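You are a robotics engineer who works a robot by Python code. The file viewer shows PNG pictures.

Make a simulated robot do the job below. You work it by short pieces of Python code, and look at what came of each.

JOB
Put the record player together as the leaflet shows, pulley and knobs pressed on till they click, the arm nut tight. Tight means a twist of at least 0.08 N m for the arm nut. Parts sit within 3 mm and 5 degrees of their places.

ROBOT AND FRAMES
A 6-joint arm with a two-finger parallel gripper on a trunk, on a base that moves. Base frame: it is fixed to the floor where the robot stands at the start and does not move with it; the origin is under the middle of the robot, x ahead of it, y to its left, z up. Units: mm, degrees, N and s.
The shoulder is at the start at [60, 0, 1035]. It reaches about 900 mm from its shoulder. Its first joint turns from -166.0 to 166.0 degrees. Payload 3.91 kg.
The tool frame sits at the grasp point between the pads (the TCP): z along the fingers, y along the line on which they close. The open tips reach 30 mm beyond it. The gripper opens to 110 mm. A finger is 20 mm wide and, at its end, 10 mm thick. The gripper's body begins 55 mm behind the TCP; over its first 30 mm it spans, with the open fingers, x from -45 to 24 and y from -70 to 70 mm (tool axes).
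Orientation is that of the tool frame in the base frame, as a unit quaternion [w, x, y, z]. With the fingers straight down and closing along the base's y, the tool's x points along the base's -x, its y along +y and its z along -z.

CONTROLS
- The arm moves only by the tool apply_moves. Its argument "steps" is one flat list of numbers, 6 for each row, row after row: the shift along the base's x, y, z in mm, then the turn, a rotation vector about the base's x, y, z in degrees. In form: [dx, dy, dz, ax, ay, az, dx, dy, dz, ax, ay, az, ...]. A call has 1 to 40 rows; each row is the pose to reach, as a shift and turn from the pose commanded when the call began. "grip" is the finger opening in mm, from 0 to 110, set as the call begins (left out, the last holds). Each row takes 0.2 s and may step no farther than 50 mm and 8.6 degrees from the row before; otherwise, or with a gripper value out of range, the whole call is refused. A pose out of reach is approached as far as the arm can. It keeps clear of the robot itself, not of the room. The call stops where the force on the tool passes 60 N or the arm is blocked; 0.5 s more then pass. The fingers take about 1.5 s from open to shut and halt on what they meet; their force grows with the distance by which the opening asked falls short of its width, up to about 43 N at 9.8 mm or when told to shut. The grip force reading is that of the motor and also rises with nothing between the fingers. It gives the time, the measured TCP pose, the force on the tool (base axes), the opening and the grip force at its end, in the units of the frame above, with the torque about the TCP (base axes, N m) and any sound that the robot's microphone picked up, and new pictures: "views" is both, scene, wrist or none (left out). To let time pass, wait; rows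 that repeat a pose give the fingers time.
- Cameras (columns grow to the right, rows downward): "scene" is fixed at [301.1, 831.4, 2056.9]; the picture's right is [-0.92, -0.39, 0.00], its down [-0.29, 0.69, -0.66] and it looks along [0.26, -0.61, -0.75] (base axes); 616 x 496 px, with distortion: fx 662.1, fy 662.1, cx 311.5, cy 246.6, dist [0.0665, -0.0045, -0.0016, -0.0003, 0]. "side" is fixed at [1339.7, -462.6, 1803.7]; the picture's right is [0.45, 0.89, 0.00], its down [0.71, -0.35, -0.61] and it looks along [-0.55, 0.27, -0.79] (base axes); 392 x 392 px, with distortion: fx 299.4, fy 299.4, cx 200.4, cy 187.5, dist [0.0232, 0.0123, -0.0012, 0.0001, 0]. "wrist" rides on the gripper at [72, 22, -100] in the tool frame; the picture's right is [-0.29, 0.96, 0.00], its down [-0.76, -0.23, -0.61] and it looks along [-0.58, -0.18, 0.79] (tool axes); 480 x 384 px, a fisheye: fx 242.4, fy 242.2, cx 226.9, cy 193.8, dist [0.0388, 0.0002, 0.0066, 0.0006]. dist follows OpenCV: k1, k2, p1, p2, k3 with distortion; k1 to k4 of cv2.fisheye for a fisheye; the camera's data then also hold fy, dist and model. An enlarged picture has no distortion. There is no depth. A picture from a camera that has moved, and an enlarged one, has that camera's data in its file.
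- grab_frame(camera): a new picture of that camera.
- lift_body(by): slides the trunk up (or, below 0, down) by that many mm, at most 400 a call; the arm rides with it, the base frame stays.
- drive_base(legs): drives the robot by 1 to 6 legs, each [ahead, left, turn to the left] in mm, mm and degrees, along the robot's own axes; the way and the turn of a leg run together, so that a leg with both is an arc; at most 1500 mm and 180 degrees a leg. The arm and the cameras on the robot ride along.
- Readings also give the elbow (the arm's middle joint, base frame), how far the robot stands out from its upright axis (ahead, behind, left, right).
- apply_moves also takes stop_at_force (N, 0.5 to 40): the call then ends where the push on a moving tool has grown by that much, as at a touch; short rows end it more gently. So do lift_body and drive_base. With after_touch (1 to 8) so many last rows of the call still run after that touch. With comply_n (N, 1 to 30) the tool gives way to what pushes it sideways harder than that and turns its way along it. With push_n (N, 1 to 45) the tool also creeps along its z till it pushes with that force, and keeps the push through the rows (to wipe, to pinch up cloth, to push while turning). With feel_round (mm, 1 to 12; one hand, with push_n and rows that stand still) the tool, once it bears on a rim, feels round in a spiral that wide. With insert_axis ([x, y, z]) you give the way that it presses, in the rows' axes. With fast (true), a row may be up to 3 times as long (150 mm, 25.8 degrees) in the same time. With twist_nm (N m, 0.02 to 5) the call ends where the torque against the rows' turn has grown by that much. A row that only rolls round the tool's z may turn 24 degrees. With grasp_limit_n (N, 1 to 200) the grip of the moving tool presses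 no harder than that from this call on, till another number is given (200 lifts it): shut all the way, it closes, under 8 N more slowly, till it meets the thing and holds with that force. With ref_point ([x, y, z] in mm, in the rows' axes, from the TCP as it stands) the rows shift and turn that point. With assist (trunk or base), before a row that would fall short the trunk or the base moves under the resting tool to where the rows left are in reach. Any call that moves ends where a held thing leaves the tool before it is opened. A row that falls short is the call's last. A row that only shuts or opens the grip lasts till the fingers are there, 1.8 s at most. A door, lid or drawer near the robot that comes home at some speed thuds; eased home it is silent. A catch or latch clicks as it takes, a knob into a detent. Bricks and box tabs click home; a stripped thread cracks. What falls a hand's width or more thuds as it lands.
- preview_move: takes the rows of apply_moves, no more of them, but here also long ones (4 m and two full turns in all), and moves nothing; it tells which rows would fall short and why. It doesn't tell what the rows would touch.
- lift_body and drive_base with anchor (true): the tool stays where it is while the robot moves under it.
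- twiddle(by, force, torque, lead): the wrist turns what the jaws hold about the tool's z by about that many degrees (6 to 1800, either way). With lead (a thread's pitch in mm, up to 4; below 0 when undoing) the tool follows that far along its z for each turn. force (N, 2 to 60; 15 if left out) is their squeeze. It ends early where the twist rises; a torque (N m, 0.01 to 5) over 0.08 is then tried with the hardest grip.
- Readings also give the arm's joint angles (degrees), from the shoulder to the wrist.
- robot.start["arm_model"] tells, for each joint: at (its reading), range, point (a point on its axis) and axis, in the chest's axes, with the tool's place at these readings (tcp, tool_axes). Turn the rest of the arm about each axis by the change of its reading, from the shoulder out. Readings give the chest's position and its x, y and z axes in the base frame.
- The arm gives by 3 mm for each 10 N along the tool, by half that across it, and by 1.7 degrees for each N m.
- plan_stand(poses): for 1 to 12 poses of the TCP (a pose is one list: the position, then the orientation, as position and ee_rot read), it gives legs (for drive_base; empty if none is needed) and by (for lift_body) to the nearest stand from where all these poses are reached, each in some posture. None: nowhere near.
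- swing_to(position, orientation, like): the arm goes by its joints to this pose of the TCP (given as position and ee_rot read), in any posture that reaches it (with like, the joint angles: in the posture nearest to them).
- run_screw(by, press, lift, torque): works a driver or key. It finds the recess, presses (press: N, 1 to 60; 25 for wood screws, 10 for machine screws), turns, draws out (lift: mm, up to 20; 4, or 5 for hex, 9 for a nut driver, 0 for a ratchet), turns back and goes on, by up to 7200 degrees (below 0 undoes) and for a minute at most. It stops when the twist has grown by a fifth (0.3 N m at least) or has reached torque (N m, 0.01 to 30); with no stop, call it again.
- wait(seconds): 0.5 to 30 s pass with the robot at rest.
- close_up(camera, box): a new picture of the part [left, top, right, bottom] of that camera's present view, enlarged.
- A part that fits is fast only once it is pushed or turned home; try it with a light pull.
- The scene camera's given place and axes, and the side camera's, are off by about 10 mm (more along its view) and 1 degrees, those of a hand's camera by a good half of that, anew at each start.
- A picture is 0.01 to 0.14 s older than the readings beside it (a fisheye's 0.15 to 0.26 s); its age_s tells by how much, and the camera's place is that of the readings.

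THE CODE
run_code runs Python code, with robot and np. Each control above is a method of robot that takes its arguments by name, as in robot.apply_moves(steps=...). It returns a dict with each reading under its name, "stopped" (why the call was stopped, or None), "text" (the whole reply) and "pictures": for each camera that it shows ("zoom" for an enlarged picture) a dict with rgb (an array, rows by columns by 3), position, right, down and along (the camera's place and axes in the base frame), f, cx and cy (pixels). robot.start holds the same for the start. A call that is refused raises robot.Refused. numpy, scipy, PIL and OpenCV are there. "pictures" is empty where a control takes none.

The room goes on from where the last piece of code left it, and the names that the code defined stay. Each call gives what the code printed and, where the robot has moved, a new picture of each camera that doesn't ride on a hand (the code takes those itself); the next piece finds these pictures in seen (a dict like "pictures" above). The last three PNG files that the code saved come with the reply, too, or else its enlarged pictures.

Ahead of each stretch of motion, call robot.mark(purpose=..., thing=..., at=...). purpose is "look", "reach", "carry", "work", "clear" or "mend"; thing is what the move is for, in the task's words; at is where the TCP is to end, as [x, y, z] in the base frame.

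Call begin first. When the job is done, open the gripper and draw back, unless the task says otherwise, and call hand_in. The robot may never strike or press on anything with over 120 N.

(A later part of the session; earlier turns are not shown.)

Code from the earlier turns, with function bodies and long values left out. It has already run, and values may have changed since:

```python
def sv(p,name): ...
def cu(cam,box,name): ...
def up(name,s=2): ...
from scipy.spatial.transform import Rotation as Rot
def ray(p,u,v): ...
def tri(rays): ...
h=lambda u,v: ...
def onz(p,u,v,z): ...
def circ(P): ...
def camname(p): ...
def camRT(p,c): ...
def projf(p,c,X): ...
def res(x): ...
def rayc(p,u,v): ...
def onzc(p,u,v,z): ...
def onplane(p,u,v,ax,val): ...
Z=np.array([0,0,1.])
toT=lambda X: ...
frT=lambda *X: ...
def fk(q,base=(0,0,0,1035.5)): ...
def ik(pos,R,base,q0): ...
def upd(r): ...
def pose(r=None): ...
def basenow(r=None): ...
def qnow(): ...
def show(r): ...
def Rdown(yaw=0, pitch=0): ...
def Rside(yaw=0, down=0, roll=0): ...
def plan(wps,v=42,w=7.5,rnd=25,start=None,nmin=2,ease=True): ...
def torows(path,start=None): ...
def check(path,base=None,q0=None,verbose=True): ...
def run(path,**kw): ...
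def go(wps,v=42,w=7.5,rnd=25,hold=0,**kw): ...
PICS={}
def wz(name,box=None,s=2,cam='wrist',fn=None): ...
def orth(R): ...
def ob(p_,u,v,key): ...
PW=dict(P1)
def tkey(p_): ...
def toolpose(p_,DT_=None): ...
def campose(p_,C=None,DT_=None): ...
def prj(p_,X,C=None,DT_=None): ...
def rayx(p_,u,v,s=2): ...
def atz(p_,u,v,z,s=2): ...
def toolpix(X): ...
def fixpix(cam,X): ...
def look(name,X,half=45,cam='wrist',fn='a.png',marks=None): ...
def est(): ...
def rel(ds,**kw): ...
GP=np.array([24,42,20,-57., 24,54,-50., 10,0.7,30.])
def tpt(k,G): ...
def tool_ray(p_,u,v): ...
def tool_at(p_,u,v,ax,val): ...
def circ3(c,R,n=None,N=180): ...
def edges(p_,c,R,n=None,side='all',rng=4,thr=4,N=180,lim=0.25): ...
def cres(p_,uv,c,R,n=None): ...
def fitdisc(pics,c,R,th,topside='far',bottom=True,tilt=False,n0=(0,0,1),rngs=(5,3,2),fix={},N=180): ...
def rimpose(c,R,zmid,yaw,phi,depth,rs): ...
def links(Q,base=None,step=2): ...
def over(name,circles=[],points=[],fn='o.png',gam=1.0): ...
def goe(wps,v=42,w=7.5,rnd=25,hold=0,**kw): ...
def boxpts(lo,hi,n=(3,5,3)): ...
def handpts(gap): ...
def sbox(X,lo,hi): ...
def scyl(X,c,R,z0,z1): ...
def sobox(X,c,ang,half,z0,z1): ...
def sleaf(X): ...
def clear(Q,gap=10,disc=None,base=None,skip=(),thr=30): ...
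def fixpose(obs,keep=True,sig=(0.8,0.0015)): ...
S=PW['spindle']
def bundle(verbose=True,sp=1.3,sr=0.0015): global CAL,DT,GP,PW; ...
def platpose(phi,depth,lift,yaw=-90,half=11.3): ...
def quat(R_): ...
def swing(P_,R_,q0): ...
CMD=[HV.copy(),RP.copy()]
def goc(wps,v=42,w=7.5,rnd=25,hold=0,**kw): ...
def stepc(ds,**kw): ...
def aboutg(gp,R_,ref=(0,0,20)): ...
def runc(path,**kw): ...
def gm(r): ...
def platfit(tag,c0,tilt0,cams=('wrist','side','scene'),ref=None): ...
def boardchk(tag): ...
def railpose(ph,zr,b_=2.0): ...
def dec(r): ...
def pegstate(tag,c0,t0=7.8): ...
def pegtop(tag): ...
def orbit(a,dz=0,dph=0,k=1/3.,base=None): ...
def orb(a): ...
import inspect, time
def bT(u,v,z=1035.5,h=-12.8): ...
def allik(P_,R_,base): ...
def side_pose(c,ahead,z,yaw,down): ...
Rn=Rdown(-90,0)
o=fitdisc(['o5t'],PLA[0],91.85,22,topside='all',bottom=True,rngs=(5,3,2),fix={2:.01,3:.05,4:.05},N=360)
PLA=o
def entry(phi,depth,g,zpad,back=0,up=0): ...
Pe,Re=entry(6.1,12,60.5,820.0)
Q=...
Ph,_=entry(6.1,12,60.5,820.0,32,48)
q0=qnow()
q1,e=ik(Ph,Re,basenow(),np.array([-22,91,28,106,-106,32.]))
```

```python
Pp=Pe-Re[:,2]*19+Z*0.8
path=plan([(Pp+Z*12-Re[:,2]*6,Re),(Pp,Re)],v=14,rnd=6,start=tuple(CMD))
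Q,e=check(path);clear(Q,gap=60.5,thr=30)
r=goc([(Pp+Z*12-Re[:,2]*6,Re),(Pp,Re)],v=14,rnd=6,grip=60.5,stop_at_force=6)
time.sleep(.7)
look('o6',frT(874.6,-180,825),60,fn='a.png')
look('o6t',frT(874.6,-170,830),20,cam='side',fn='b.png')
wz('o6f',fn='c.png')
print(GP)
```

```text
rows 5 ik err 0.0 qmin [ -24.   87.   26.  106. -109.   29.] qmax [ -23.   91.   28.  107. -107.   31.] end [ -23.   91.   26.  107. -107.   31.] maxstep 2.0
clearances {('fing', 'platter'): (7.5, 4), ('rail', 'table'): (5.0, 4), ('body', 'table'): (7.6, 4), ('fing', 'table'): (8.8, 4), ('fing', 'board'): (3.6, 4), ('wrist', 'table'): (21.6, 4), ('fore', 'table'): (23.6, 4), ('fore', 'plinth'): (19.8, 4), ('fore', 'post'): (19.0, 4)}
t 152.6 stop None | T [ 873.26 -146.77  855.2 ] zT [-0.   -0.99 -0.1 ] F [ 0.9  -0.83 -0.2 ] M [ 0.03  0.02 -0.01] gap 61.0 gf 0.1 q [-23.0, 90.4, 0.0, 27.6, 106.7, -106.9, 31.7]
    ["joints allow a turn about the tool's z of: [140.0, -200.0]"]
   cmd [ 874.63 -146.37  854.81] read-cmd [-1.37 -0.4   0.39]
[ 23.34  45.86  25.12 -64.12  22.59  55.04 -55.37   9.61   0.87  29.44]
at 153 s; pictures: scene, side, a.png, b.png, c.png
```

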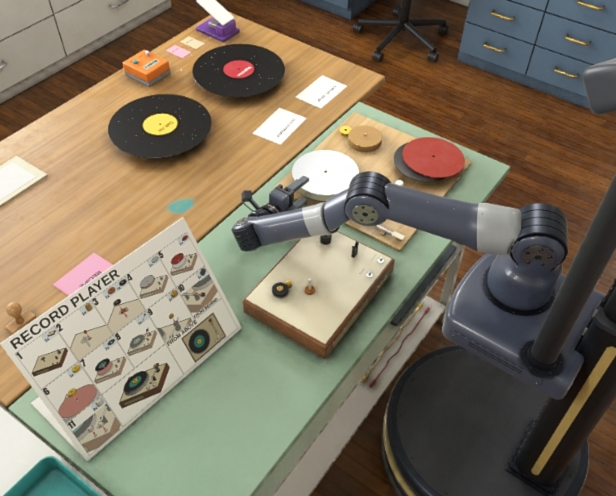

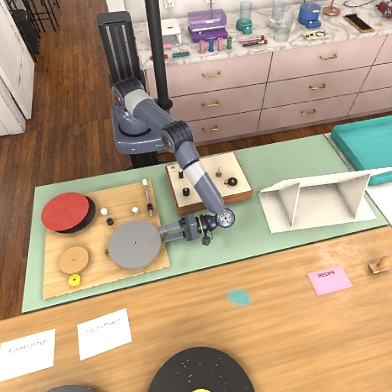

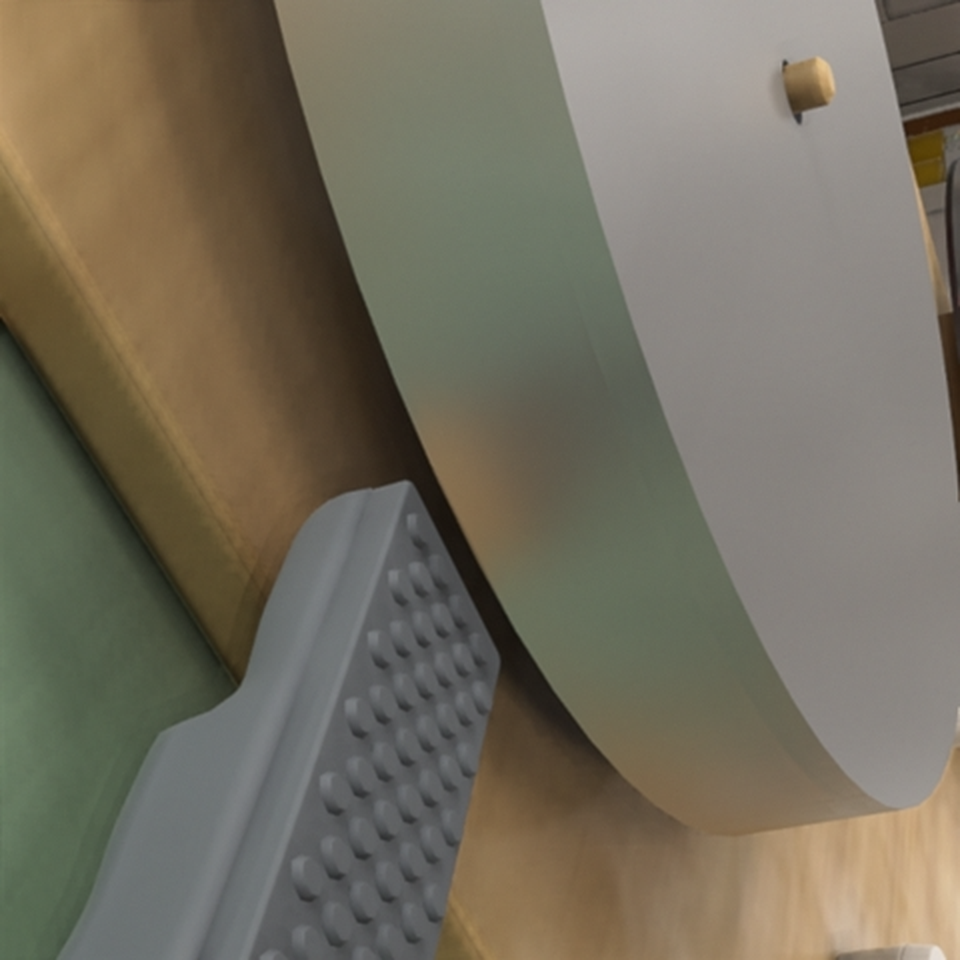

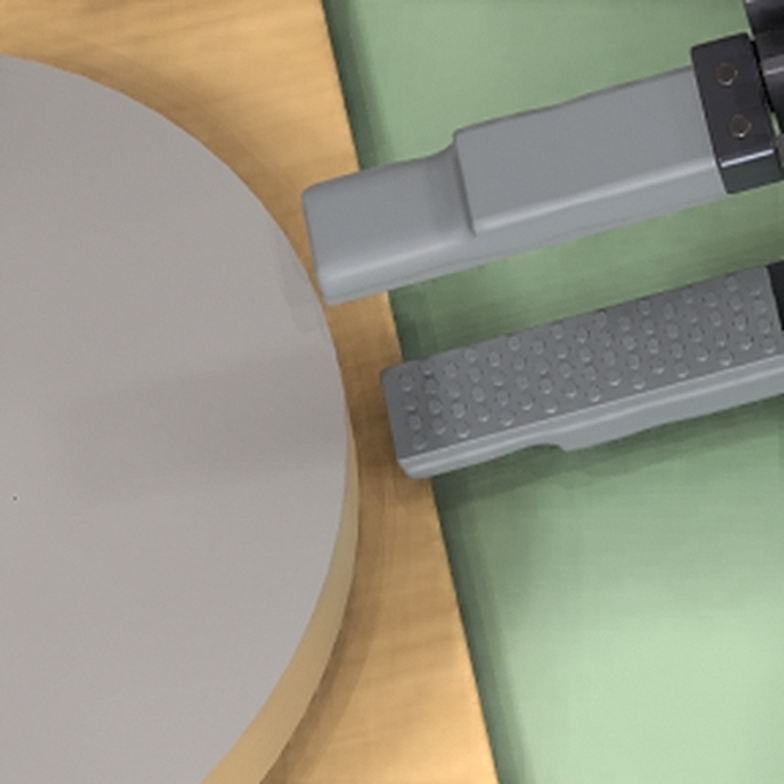

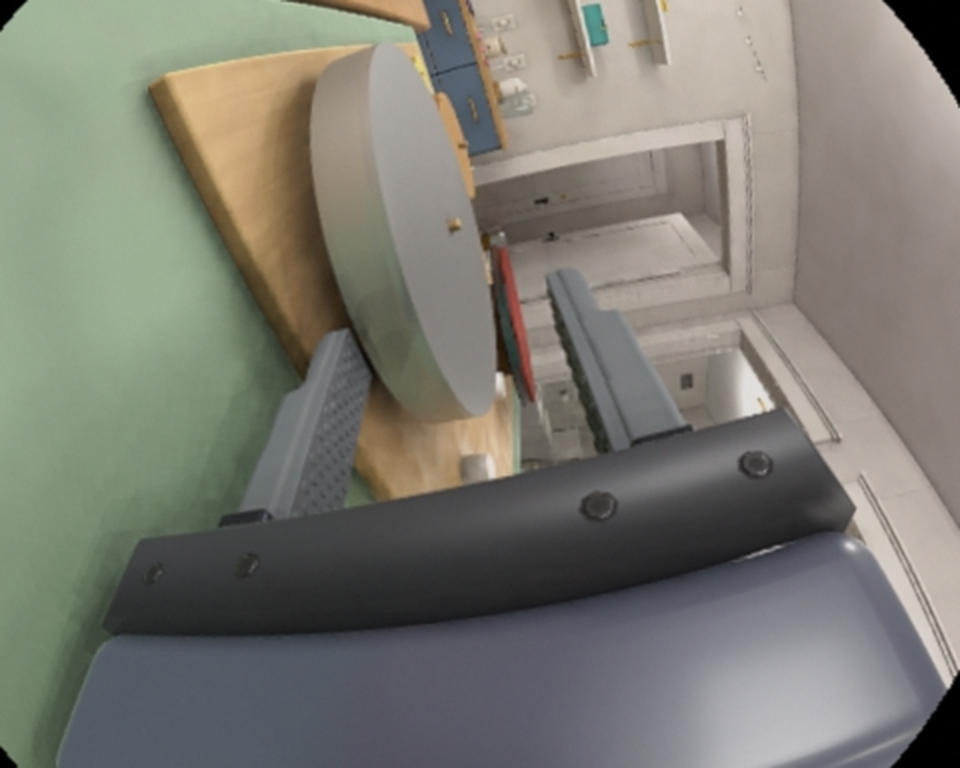

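```python
o=fitdisc(['o6'],PLA[0],91.87,21.9,topside='all',bottom=True,rngs=(12,6,3,2),fix={3:.01,4:.05},N=720)
P_,R_=pose();true=P_+(PLA[0]-o[0]);print('true tcp',toT(true),'cmd',toT(CMD[0]),'pitch',np.degrees(np.arcsin(-R_[2,2])),'roll',np.degrees(np.arcsin(R_[2,0])))
print('pad tip z',(true+R_@[0,-30.5,30])[2],'tip bottom',(true+R_@[0,-40.5,28])[2],'rail',(true+R_@[0,-55,-55.4])[2])
over('o6',[(o[0],o[1],Z),(o[0]-Z*o[2],o[1],Z)],[P_+R_@[sx*9.6,-31.3,29.44] for sx in (1,-1)],fn='a.png')
over('o6t',[],[true+R_@[sx*9.6,sy*31.3,29.44] for sx in (1,-1) for sy in (1,-1)],fn='b.png')
```

```text
disc c [ 874.16 -272.44  841.37] R 91.87 th 21.93 n [-0.0, 0.0, 1.0] npts [268, 127] med 0.02
true tcp [ 873.73 -146.14  857.57] cmd [ 874.63 -146.37  854.81] pitch 6.016611996276301 roll -0.16181708908021497
pad tip z 824.0900535005597 tip bottom 814.3548117402519 rail 808.6764639590382
at 153 s; pictures: a.png, b.png
```

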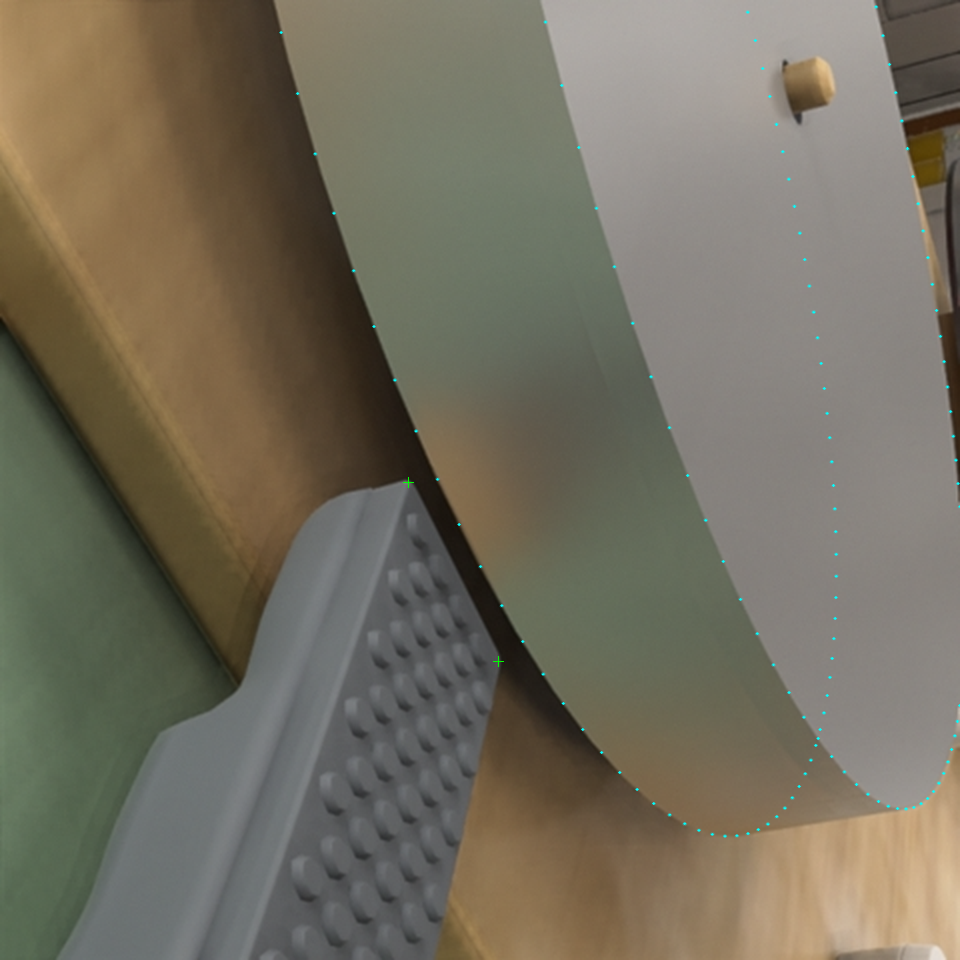

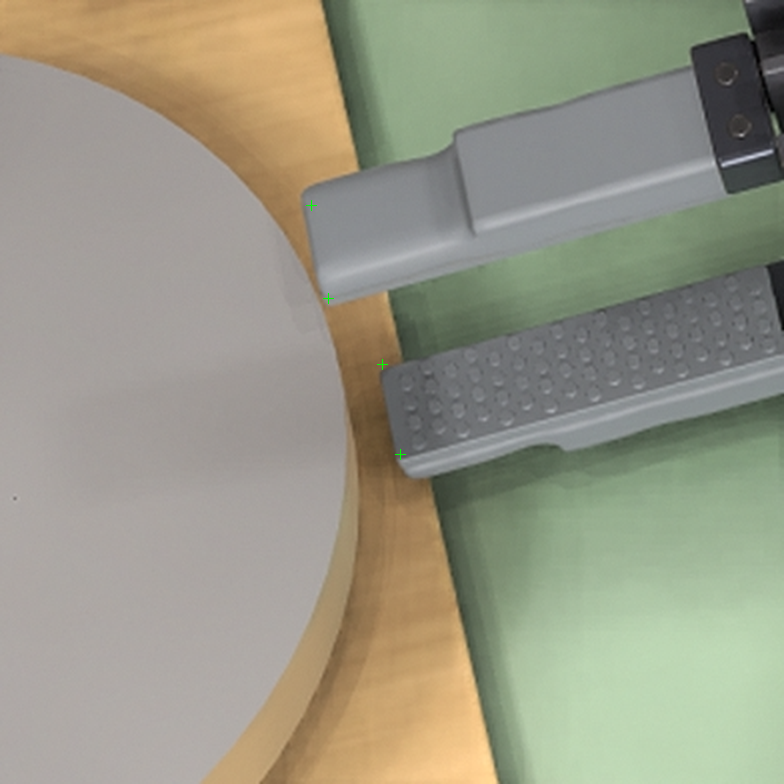

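```python
r=stepc([(0.2,-0.5,-2.2),(0.3,-1.5,-3.8),(0.3,-4,-4.3),(0.3,-8,-4.6),(0.3,-12,-4.9),(0.3,-16,-5.1),(0.3,-19,-5.2)],stop_at_force=4)
time.sleep(.7)
look('o7',frT(874.6,-180,830),60,fn='a.png')
o=fitdisc(['o7'],PLA[0]-Z*2,91.87,21.9,topside='all',bottom=True,rngs=(12,6,3,2),fix={3:.01,4:.05},N=720)
P_,R_=pose();true=P_+(PLA[0]-o[0]);print('true tcp',toT(true),'cmd',toT(CMD[0]),'pitch',np.degrees(np.arcsin(-R_[2,2])),'roll',np.degrees(np.arcsin(R_[2,0])))
print('pad tip',toT(true+R_@[0,-30.5,30]),'tip bottom',(true+R_@[0,-40.5,28])[2],'rail',(true+R_@[0,-55,-55.4])[2])
```

```text
t 153.9 stop stopped in row 4: the force on the tool changed by as much as was asked; the commanded pose now lies on the row's line, as far along as the tool got | T [ 874.34 -147.04  852.9 ] zT [ 0.   -0.99 -0.1 ] F [-0.04  0.2   4.  ] M [-0.09 -0.03 -0.01] gap 60.4 gf 0.1 q [-22.9, 90.9, 0.0, 27.1, 106.6, -106.8, 31.6]
    ["joints allow a turn about the tool's z of: [140.0, -200.0]", "stopped in row 4: the force on the tool changed by as much as was asked; the commanded pose now lies on the row's line, as far along as the tool got"]
   cmd [ 874.34 -147.04  852.9 ] read-cmd [0. 0. 0.]
disc c [ 875.14 -271.55  844.27] R 91.87 th 21.95 n [0.0, -0.0, 1.0] npts [370, 126] med 0.02
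true tcp [ 873.84 -147.31  852.37] cmd [ 874.34 -147.04  852.9 ] pitch 6.025843723512886 roll -0.07713780707974272
pad tip [ 873.82 -173.94  818.89] tip bottom 809.1513208311272 rail 803.4865367955831
at 154 s; pictures: scene, side, a.png
```

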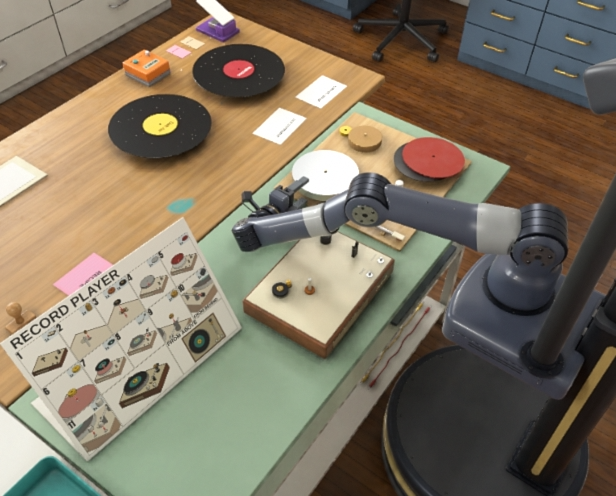

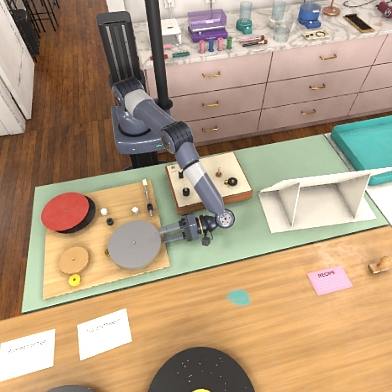

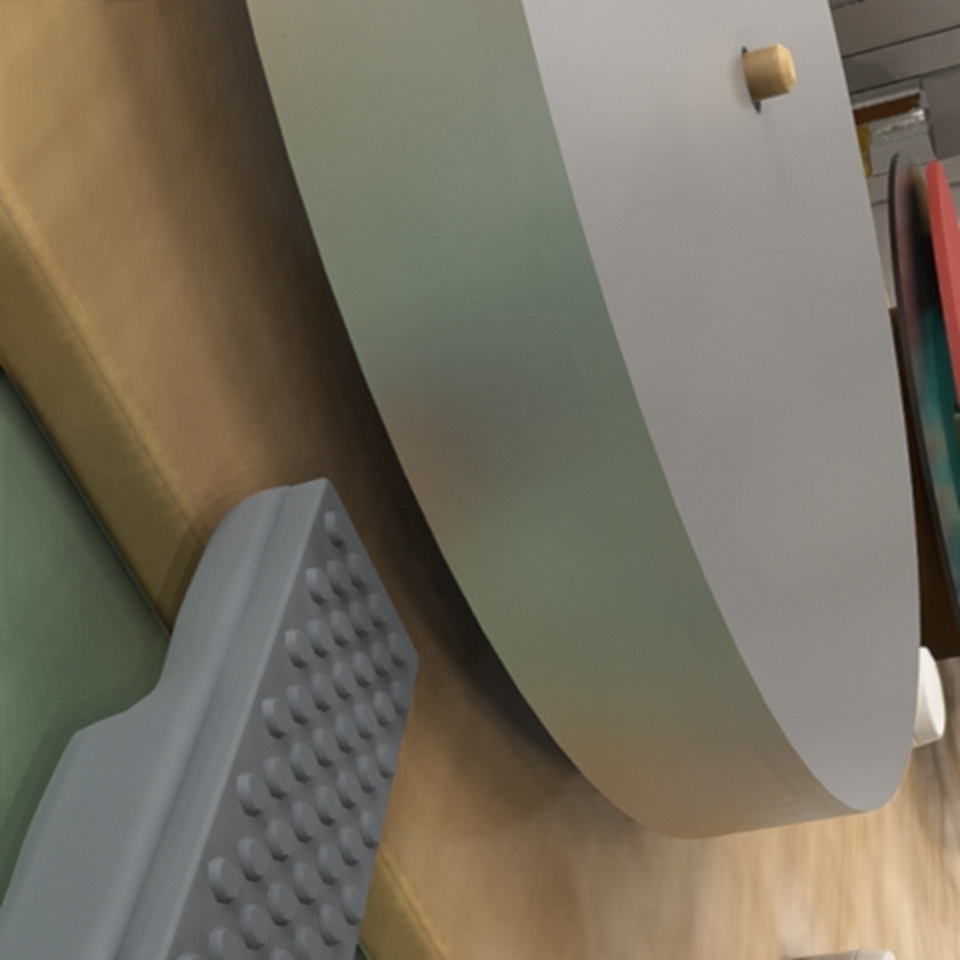

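```python
r=stepc([(0.3,-1,1.2),(0.5,-4,1.3),(0.5,-8,1.3),(0.5,-12,1.3),(0.5,-15.5,1.3),(0.5,-18,1.3)],stop_at_force=6)
time.sleep(.7)
def relfit(tag):
    look(tag,frT(874.6,-180,830),60,fn='a.png')
    o=fitdisc([tag],PLA[0],91.87,21.9,topside='all',bottom=True,rngs=(12,6,3,2),fix={3:.01,4:.05},N=720)
    P_,R_=pose();true=P_+(PLA[0]-o[0]);print('true tcp',toT(true),'cmd',toT(CMD[0]),'pitch',np.degrees(np.arcsin(-R_[2,2])),'roll',np.degrees(np.arcsin(R_[2,0])))
    print('pad tip',toT(true+R_@[0,-30.5,30]),'tip bottom',(true+R_@[0,-40.5,28])[2],'rail',(true+R_@[0,-55,-55.4])[2]);return true
tr=relfit('o8')
```

```text
t 155.2 stop stopped in row 4: the force on the tool changed by as much as was asked; the commanded pose now lies on the row's line, as far along as the tool got | T [ 873.72 -149.33  852.3 ] zT [-0.   -0.99 -0.1 ] F [0.07 0.63 0.9 ] M [-0.02 -0.01 -0.02] gap 60.8 gf 0.1 q [-22.7, 90.7, 0.0, 27.4, 106.5, -106.6, 31.6]
    ["joints allow a turn about the tool's z of: [140.0, -200.0]", "stopped in row 4: the force on the tool changed by as much as was asked; the commanded pose now lies on the row's line, as far along as the tool got"]
   cmd [ 873.72 -149.33  852.3 ] read-cmd [0. 0. 0.]
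disc c [ 874.02 -270.78  843.54] R 91.87 th 21.95 n [-0.0, 0.0, 1.0] npts [377, 125] med 0.02
true tcp [ 874.33 -150.36  852.5 ] cmd [ 873.72 -149.33  852.3 ] pitch 6.016611996276301 roll -0.16181708908021497
pad tip [ 874.22 -177.    819.02] tip bottom 809.2871951166666 rail 803.6088473354529
at 155 s; pictures: scene, side, a.png
```

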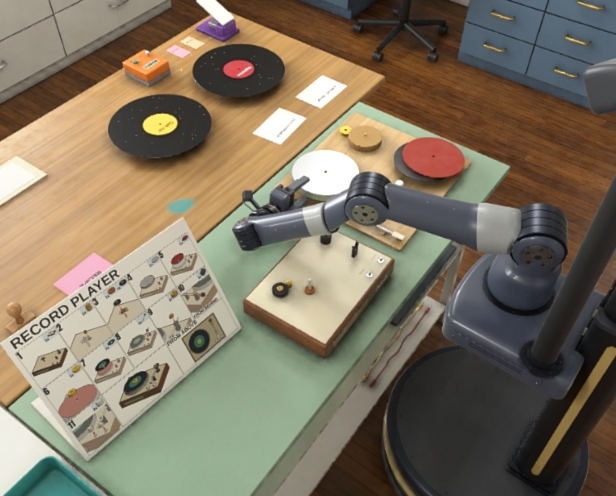

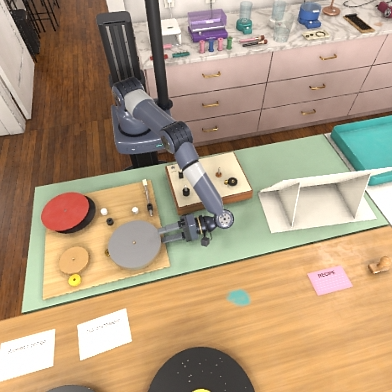

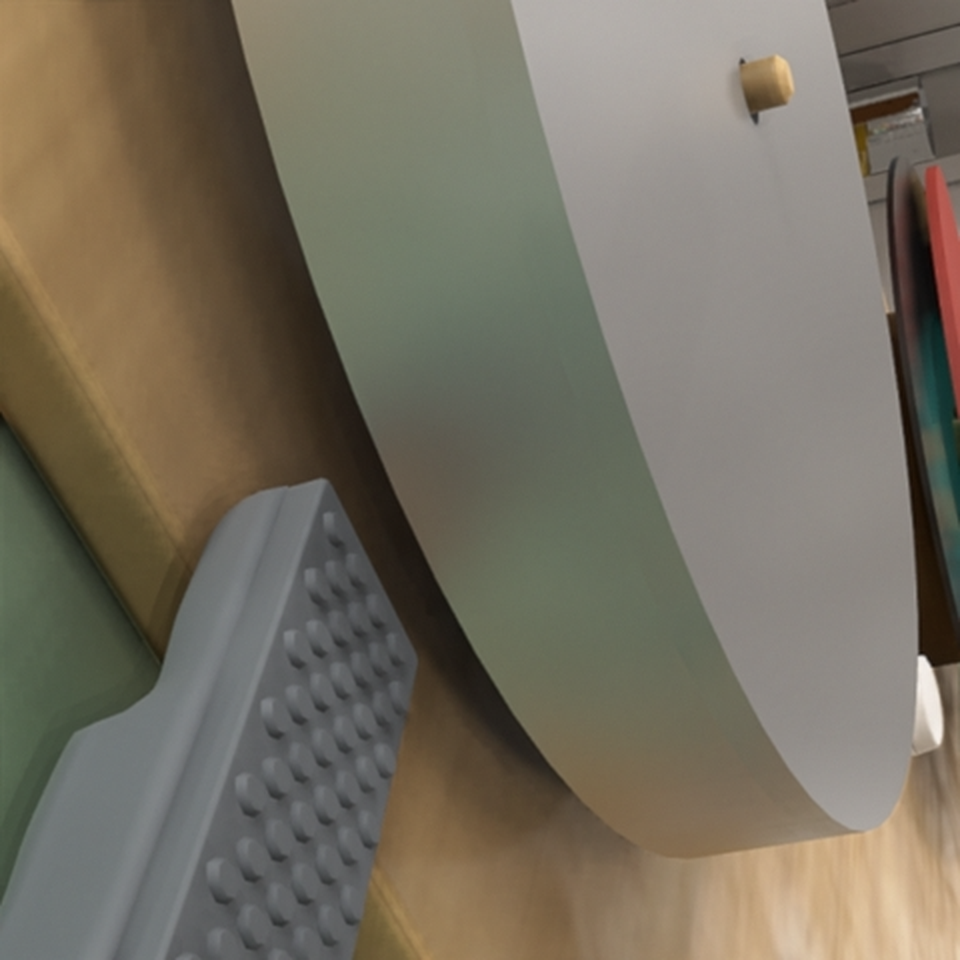

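```python
r=stepc([(0,0,1.3),(0.1,-1,1.4),(0.2,-3,1.4),(0.3,-5.5,1.4),(0.3,-8,1.3),(0.3,-10.5,1.2),(0.3,-13,1.1),(0.3,-14.8,1.0)],stop_at_force=6)
time.sleep(.7)
tr=relfit('o9')
```

```text
t 157.1 stop None | T [ 875.59 -164.48  853.4 ] zT [ 0.   -0.99 -0.1 ] F [-0.11  0.49 -0.6 ] M [-0.03 -0.02 -0.01] gap 60.9 gf 0.0 q [-21.4, 89.5, 0.0, 30.0, 106.2, -105.1, 32.7]
    ["joints allow a turn about the tool's z of: [140.0, -200.0]"]
   cmd [ 874.02 -164.13  853.3 ] read-cmd [ 1.58 -0.35  0.1 ]
disc c [ 875.01 -274.08  843.78] R 91.87 th 22.01 n [-0.0, 0.0, 1.0] npts [312, 115] med 0.02
true tcp [ 875.22 -162.22  853.36] cmd [ 874.02 -164.13  853.3 ] pitch 6.025843723512886 roll -0.07713780707974272
pad tip [ 875.2  -188.85  819.88] tip bottom 810.1421729772803 rail 804.4773889417362
at 157 s; pictures: scene, side, a.png
```

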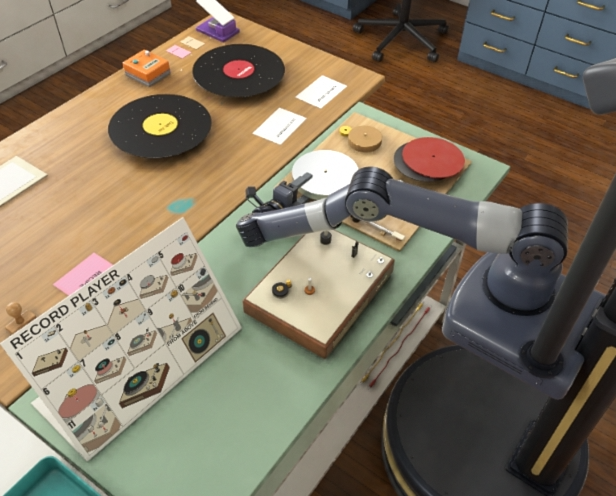

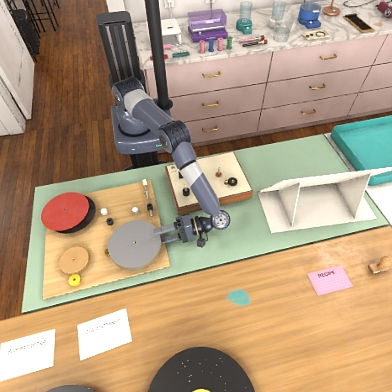

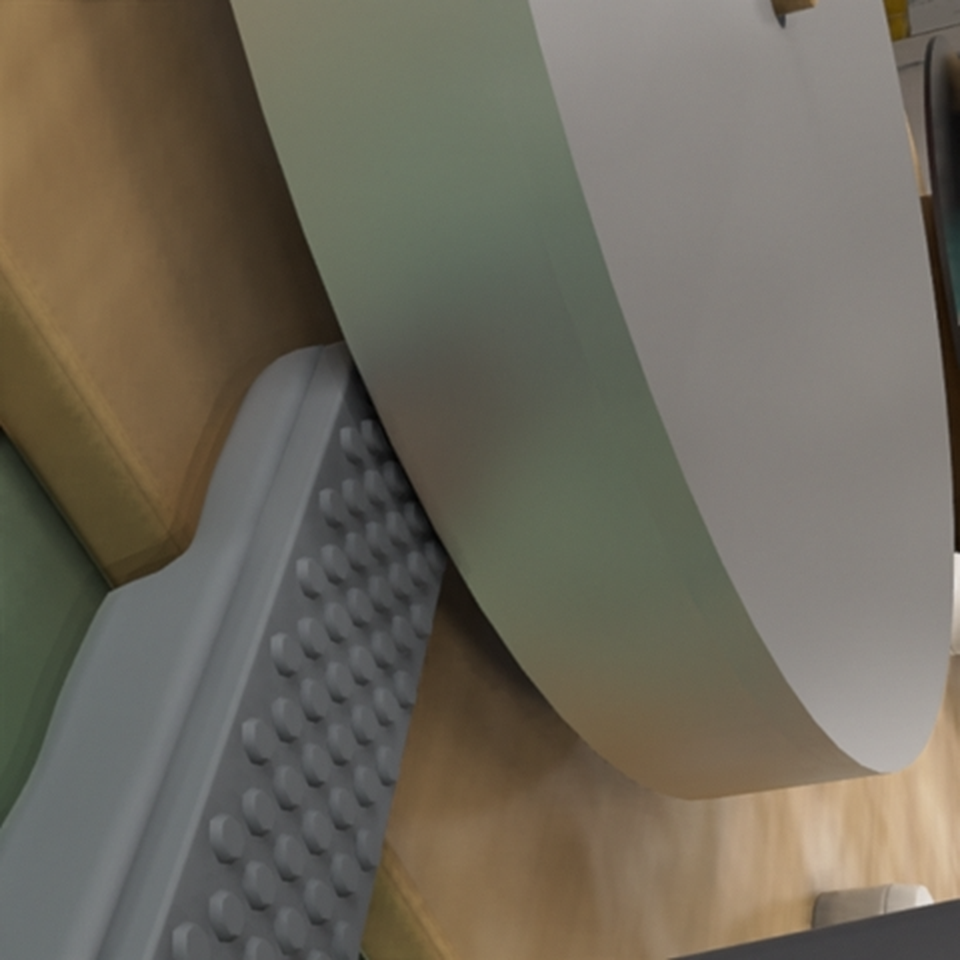

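```python
r=stepc([(-0.3,-1.5,-0.1),(-0.5,-3.5,-0.3)],stop_at_force=6)
r=stepc([(0,0,0)],grip=0,grasp_limit_n=200)
r=stepc([(0,0,0)]*3)
C0=PLA[0]+Z*7.7
o=pegstate('oa',C0,6.1)
```

```text
t 157.9 stop None | T [ 874.65 -167.65  851.9 ] zT [ 0.   -0.99 -0.11] F [0.21 0.45 0.  ] M [ 0.01 -0.02  0.01] gap 60.9 gf 0.0 q [-21.1, 89.3, 0.0, 30.5, 106.1, -104.7, 33.0]
    ["joints allow a turn about the tool's z of: [140.0, -200.0]"]
   cmd [ 873.52 -167.63  853.  ] read-cmd [ 1.13 -0.02 -1.1 ]
t 158.8 stop None | T [ 874.35 -167.2   851.4 ] zT [ 0.   -0.99 -0.11] F [-0.15 -0.24  0.6 ] M [0.05 0.   0.  ] gap 21.8 gf 42.4 q [-21.2, 89.2, 0.0, 30.7, 106.4, -104.6, 33.4]
    ['mean force: [-0.21, 0.16, -0.7]', "joints allow a turn about the tool's z of: [140.0, -200.0]"]
   cmd [ 873.52 -167.63  853.  ] read-cmd [ 0.83  0.42 -1.6 ]
t 159.5 stop None | T [ 874.35 -167.2   851.4 ] zT [ 0.   -0.99 -0.11] F [-0.8  -0.07 -0.5 ] M [ 0.01 -0.01 -0.01] gap 21.8 gf 43.5 q [-21.2, 89.2, 0.0, 30.7, 106.3, -104.6, 33.4]
    ['mean force: [-0.22, 0.54, 0.05]', "joints allow a turn about the tool's z of: [140.0, -200.0]"]
   cmd [ 873.52 -167.63  853.  ] read-cmd [ 0.83  0.42 -1.6 ]
disc c [ 874.55 -274.56  851.61] R 91.87 th 21.92 n [-0.002, -0.11, 0.994] npts [344, 287, 131, 92] med 0.07
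in tool [  0.11  11.81 106.71] droop [-0.03  0.11] tilt 6.318732328683627 rail [ 874.36 -106.58  802.67]
at 160 s; pictures: scene, side, b.png, a.png, c.png
```

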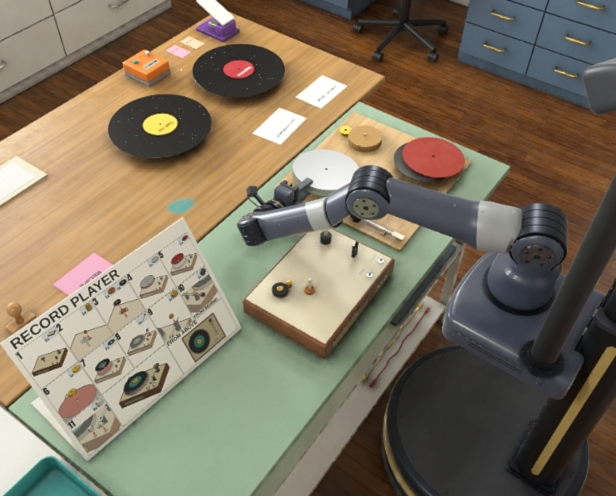

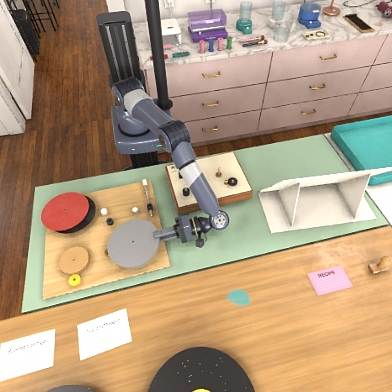

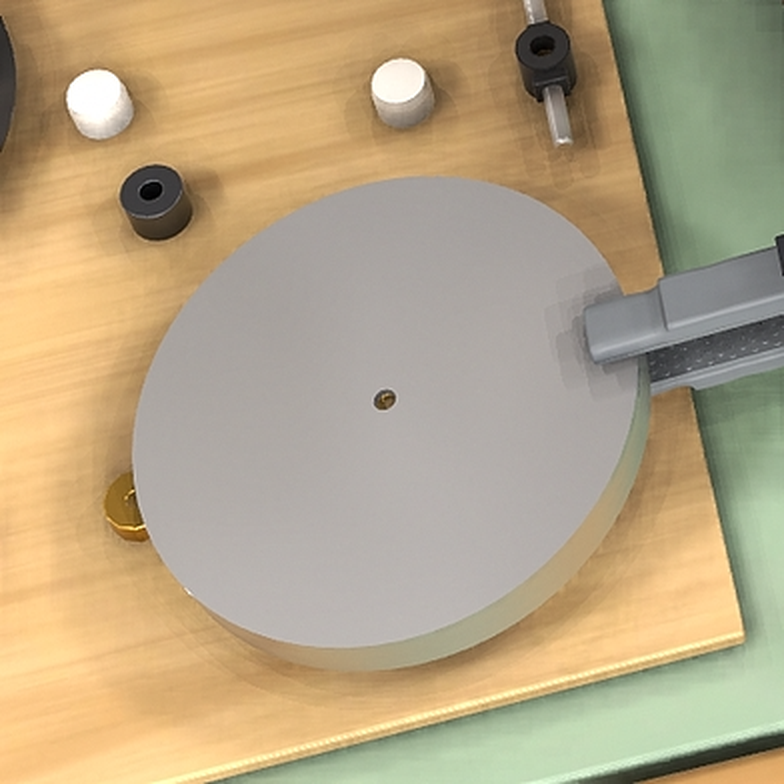

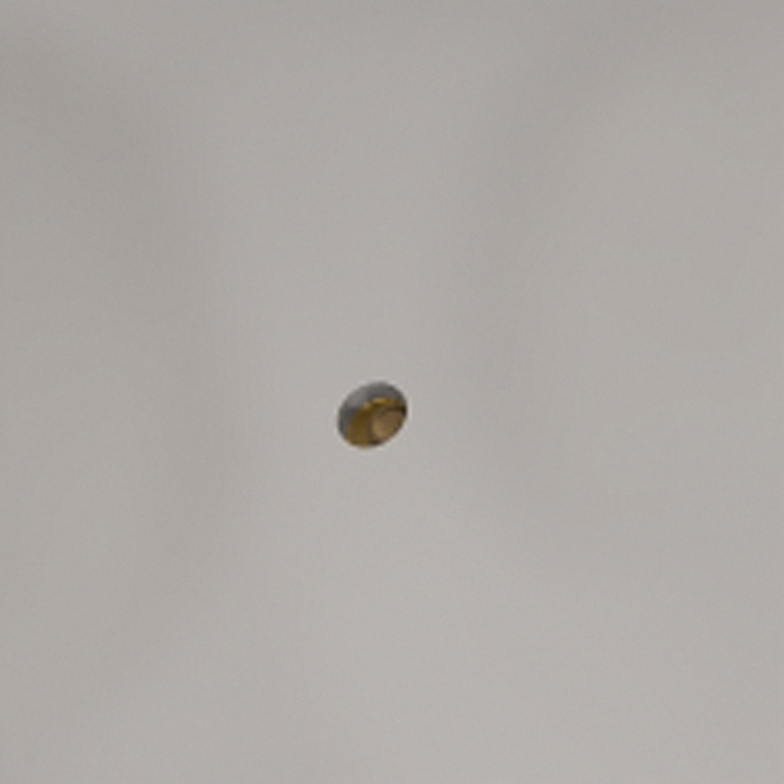

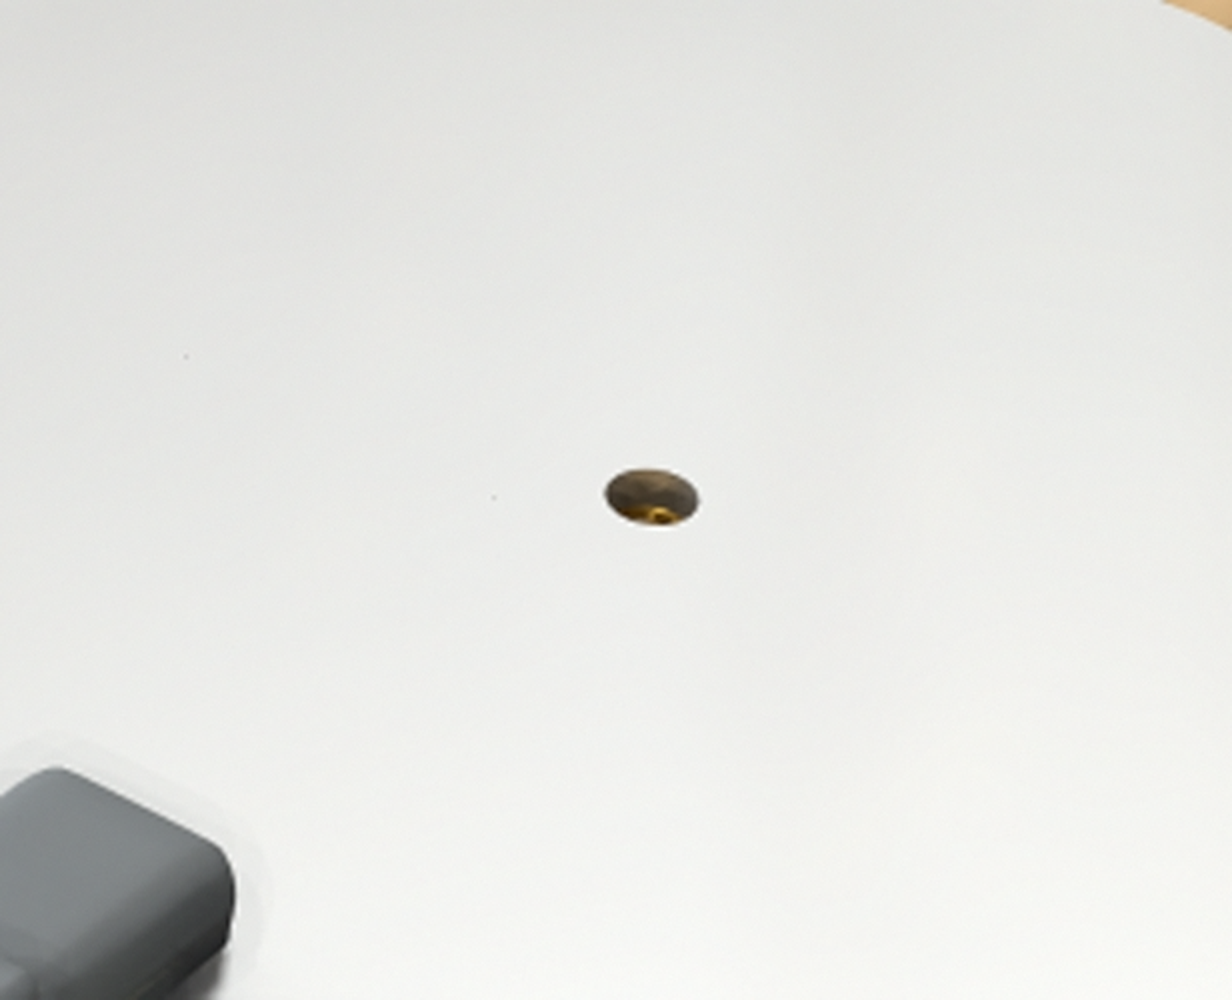

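```python
robot.mark(purpose='carry',thing='platter',at=[float(a) for a in frT(566,154,879)])
ref=np.array([0,-6,106.7]);H0=CMD[0]+CMD[1]@ref;ph0=6.1
def liftpose(ph,dz):
    R_=Rside(-90,ph);return (H0+Z*dz-R_@ref,R_)
print(np.degrees(Rot.from_matrix(CMD[1]@Rside(-90,6.1).T).as_rotvec()))
path=[liftpose(ph,dz) for ph,dz in ((5.8,1.0),(5.2,2.8),(4.5,4.9),(3.8,7.0),(3.2,8.8),(2.8,10))]
for P_,R_ in path: print(toT(P_),(P_+R_@[0,-55,-55.4])[2].round(1))
r=runc(path,stop_at_force=7)
r=upd(robot.wait(seconds=0.6));show(r)
o=pegstate('ob',C0+Z*9,3.5)
```

```text
[-0.05  0.18 -0.02]
[ 873.43 -167.56  853.6 ] 804.5
[ 873.43 -167.39  854.29] 804.5
[ 873.43 -167.21  855.1 ] 804.6
[ 873.43 -167.04  855.91] 804.7
[ 873.43 -166.91  856.6 ] 804.8
[ 873.43 -166.83  857.05] 804.8
t 161.0 stop None | T [ 875.97 -168.08  855.7 ] zT [-0.   -1.   -0.06] F [ 0.4  -0.42 -3.4 ] M [ 0.38 -0.01  0.01] gap 21.8 gf 43.6 q [-21.3, 90.3, 0.0, 29.5, 104.1, -106.2, 32.8]
    ["joints allow a turn about the tool's z of: [140.0, -200.0]"]
   cmd [ 873.43 -166.83  857.05] read-cmd [ 2.55 -1.25 -1.35]
t 161.6 stop None | T [ 876.05 -167.96  855.4 ] zT [-0.   -1.   -0.06] F [ 0.09  0.53 -3.5 ] M [ 0.42 -0.    0.02] gap 21.8 gf 43.5 q [-21.3, 90.4, 0.0, 29.4, 104.0, -106.3, 32.8]
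    ['mean force: [-0.04, -0.04, -3.46]']
disc c [ 875.   -273.53  858.35] R 91.86 th 21.87 n [-0.003, -0.074, 0.997] npts [344, 318, 132, 83] med 0.09
in tool [ -0.84   9.44 105.19] droop [0.   0.71] tilt 4.239318129152366 rail [ 876.33 -109.68  803.89]
at 162 s; pictures: scene, side, b.png, a.png, c.png
```

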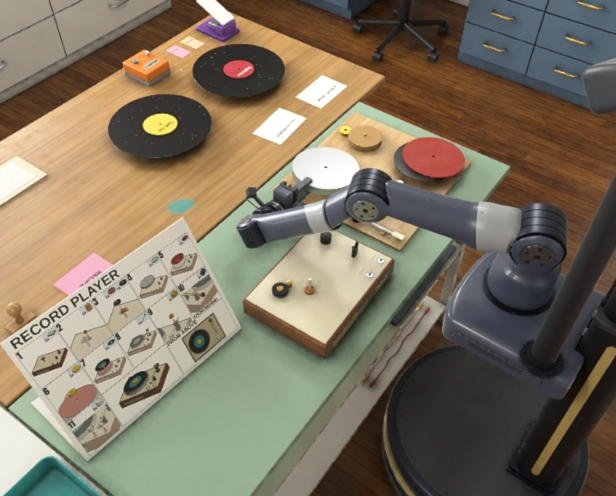

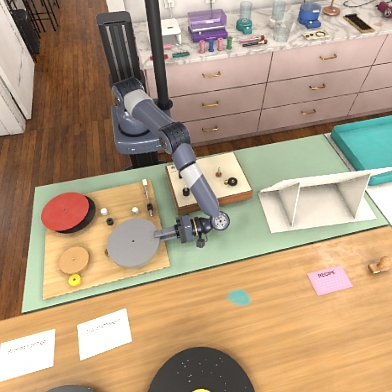

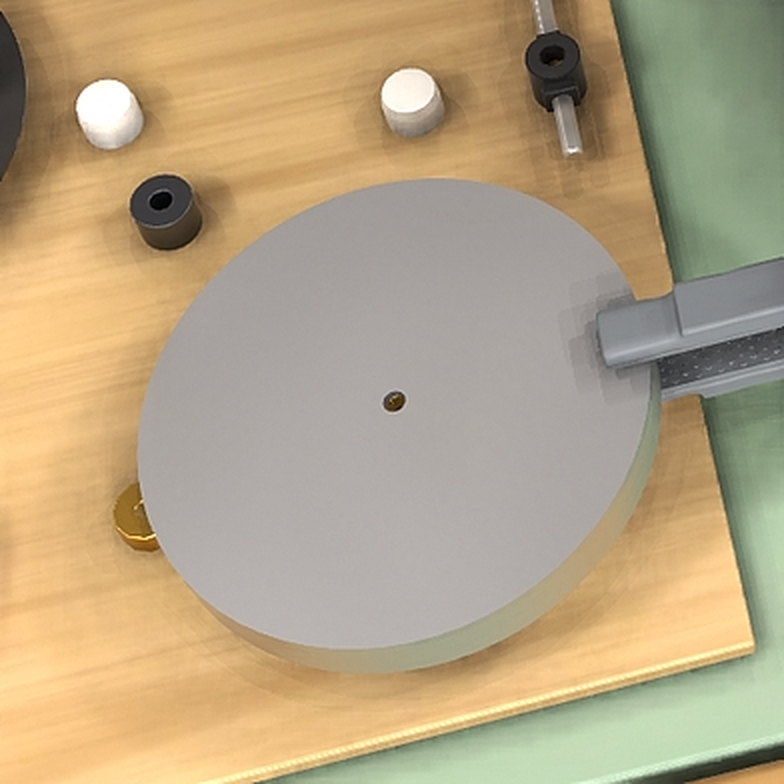

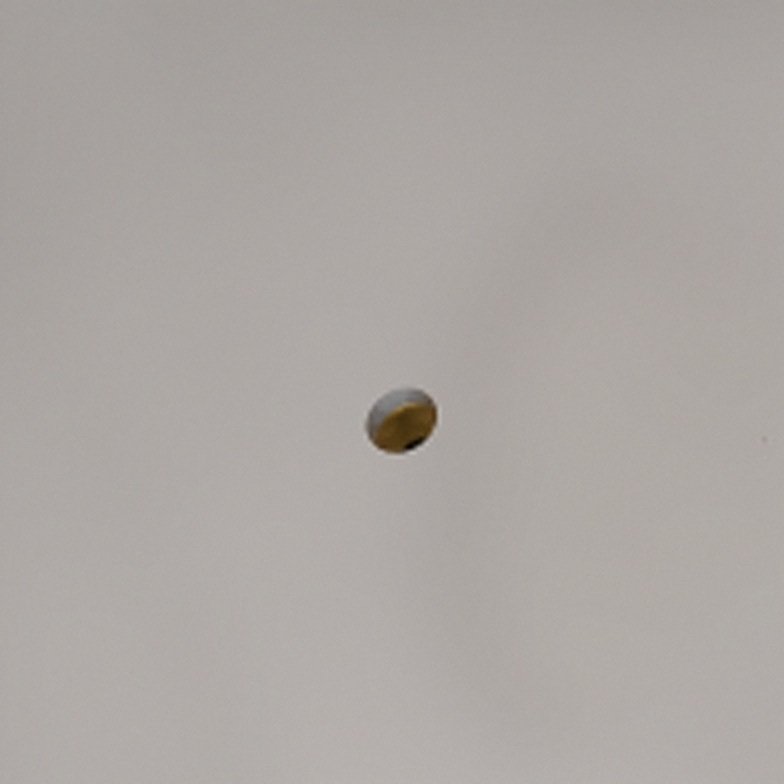

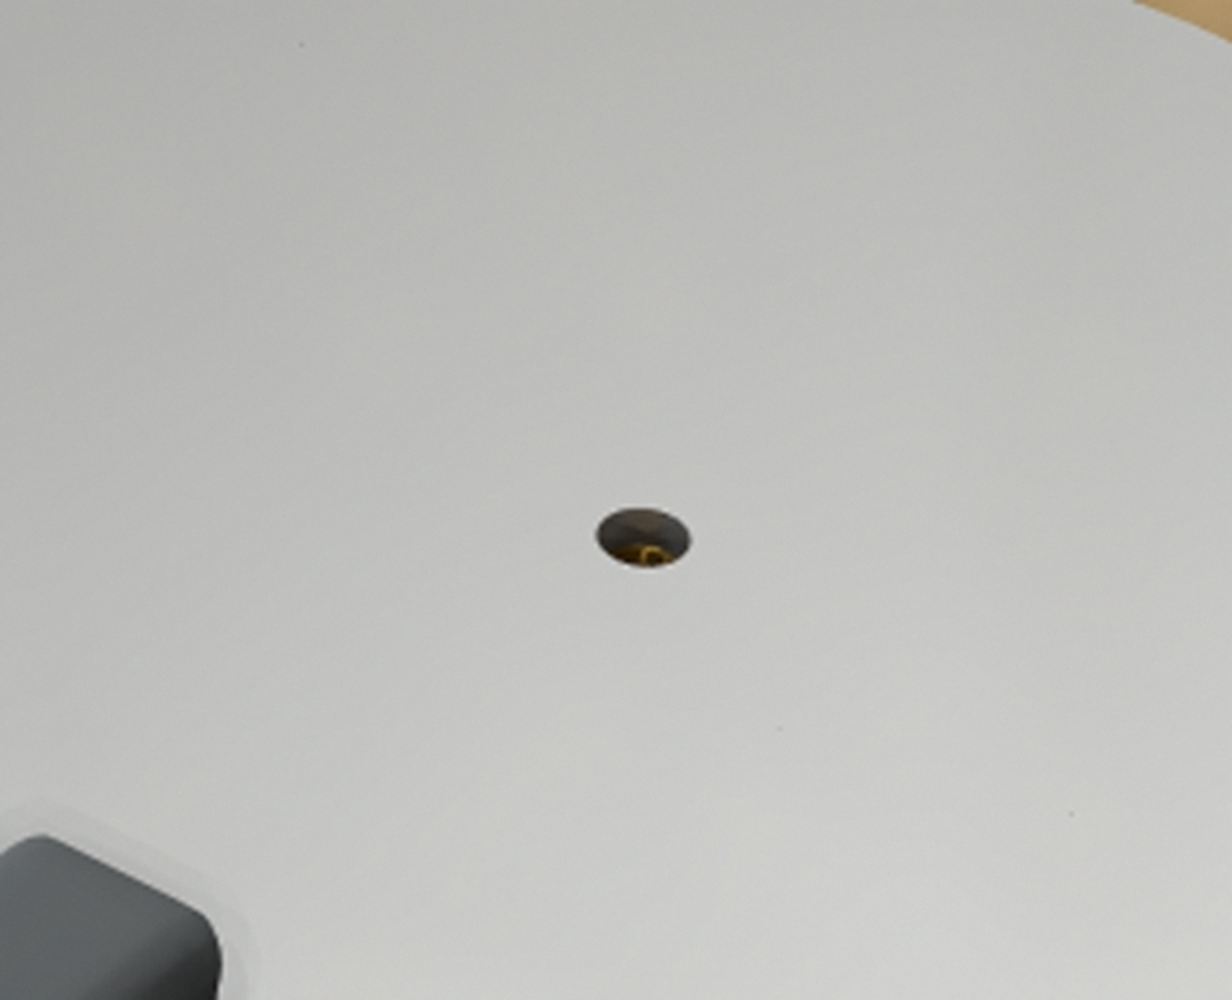

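```python
for k in ['pl1','pl2','pl3','pl4','spindle','post','vol','tone','idler','idlerpin','pultop']: print(k,toT(PW[k]))
print(toT(S))
look('oc',frT(660,60,857),110,cam='scene',fn='a.png',marks=['pl1','pl2','pl3','pl4','spindle'])
look('oct',frT(660,60,857),55,cam='side',fn='b.png',marks=['pl1','pl2','pl3','pl4','spindle'])
```

```text
pl1 [773.95 -91.19 857.  ]
pl2 [558.34 -98.42 857.15]
pl3 [547.83 196.76 857.22]
pl4 [762.93 204.91 856.95]
spindle [659.49  99.72 901.56]
post [719.96 -50.34 910.49]
vol [575.82 -74.96 870.28]
tone [573.94 -22.34 870.33]
idler [ 656.84 -286.96  822.8 ]
idlerpin [712.16 141.92 872.87]
pultop [708.38 115.99 874.35]
[659.67  99.93 901.91]
  pred oc pl1 [608. 236.]
  pred oc pl2 [948. 404.]
  pred oc pl3 [644. 792.]
  pred oc pl4 [283. 588.]
  pred oc spindle [575. 496.]
  pred oct pl1 [176. 613.]
  pred oct pl2 [ 91. 320.]
  pred oct pl3 [562. 219.]
  pred oct pl4 [696. 488.]
  pred oct spindle [465. 333.]
at 162 s; pictures: a.png, b.png
```

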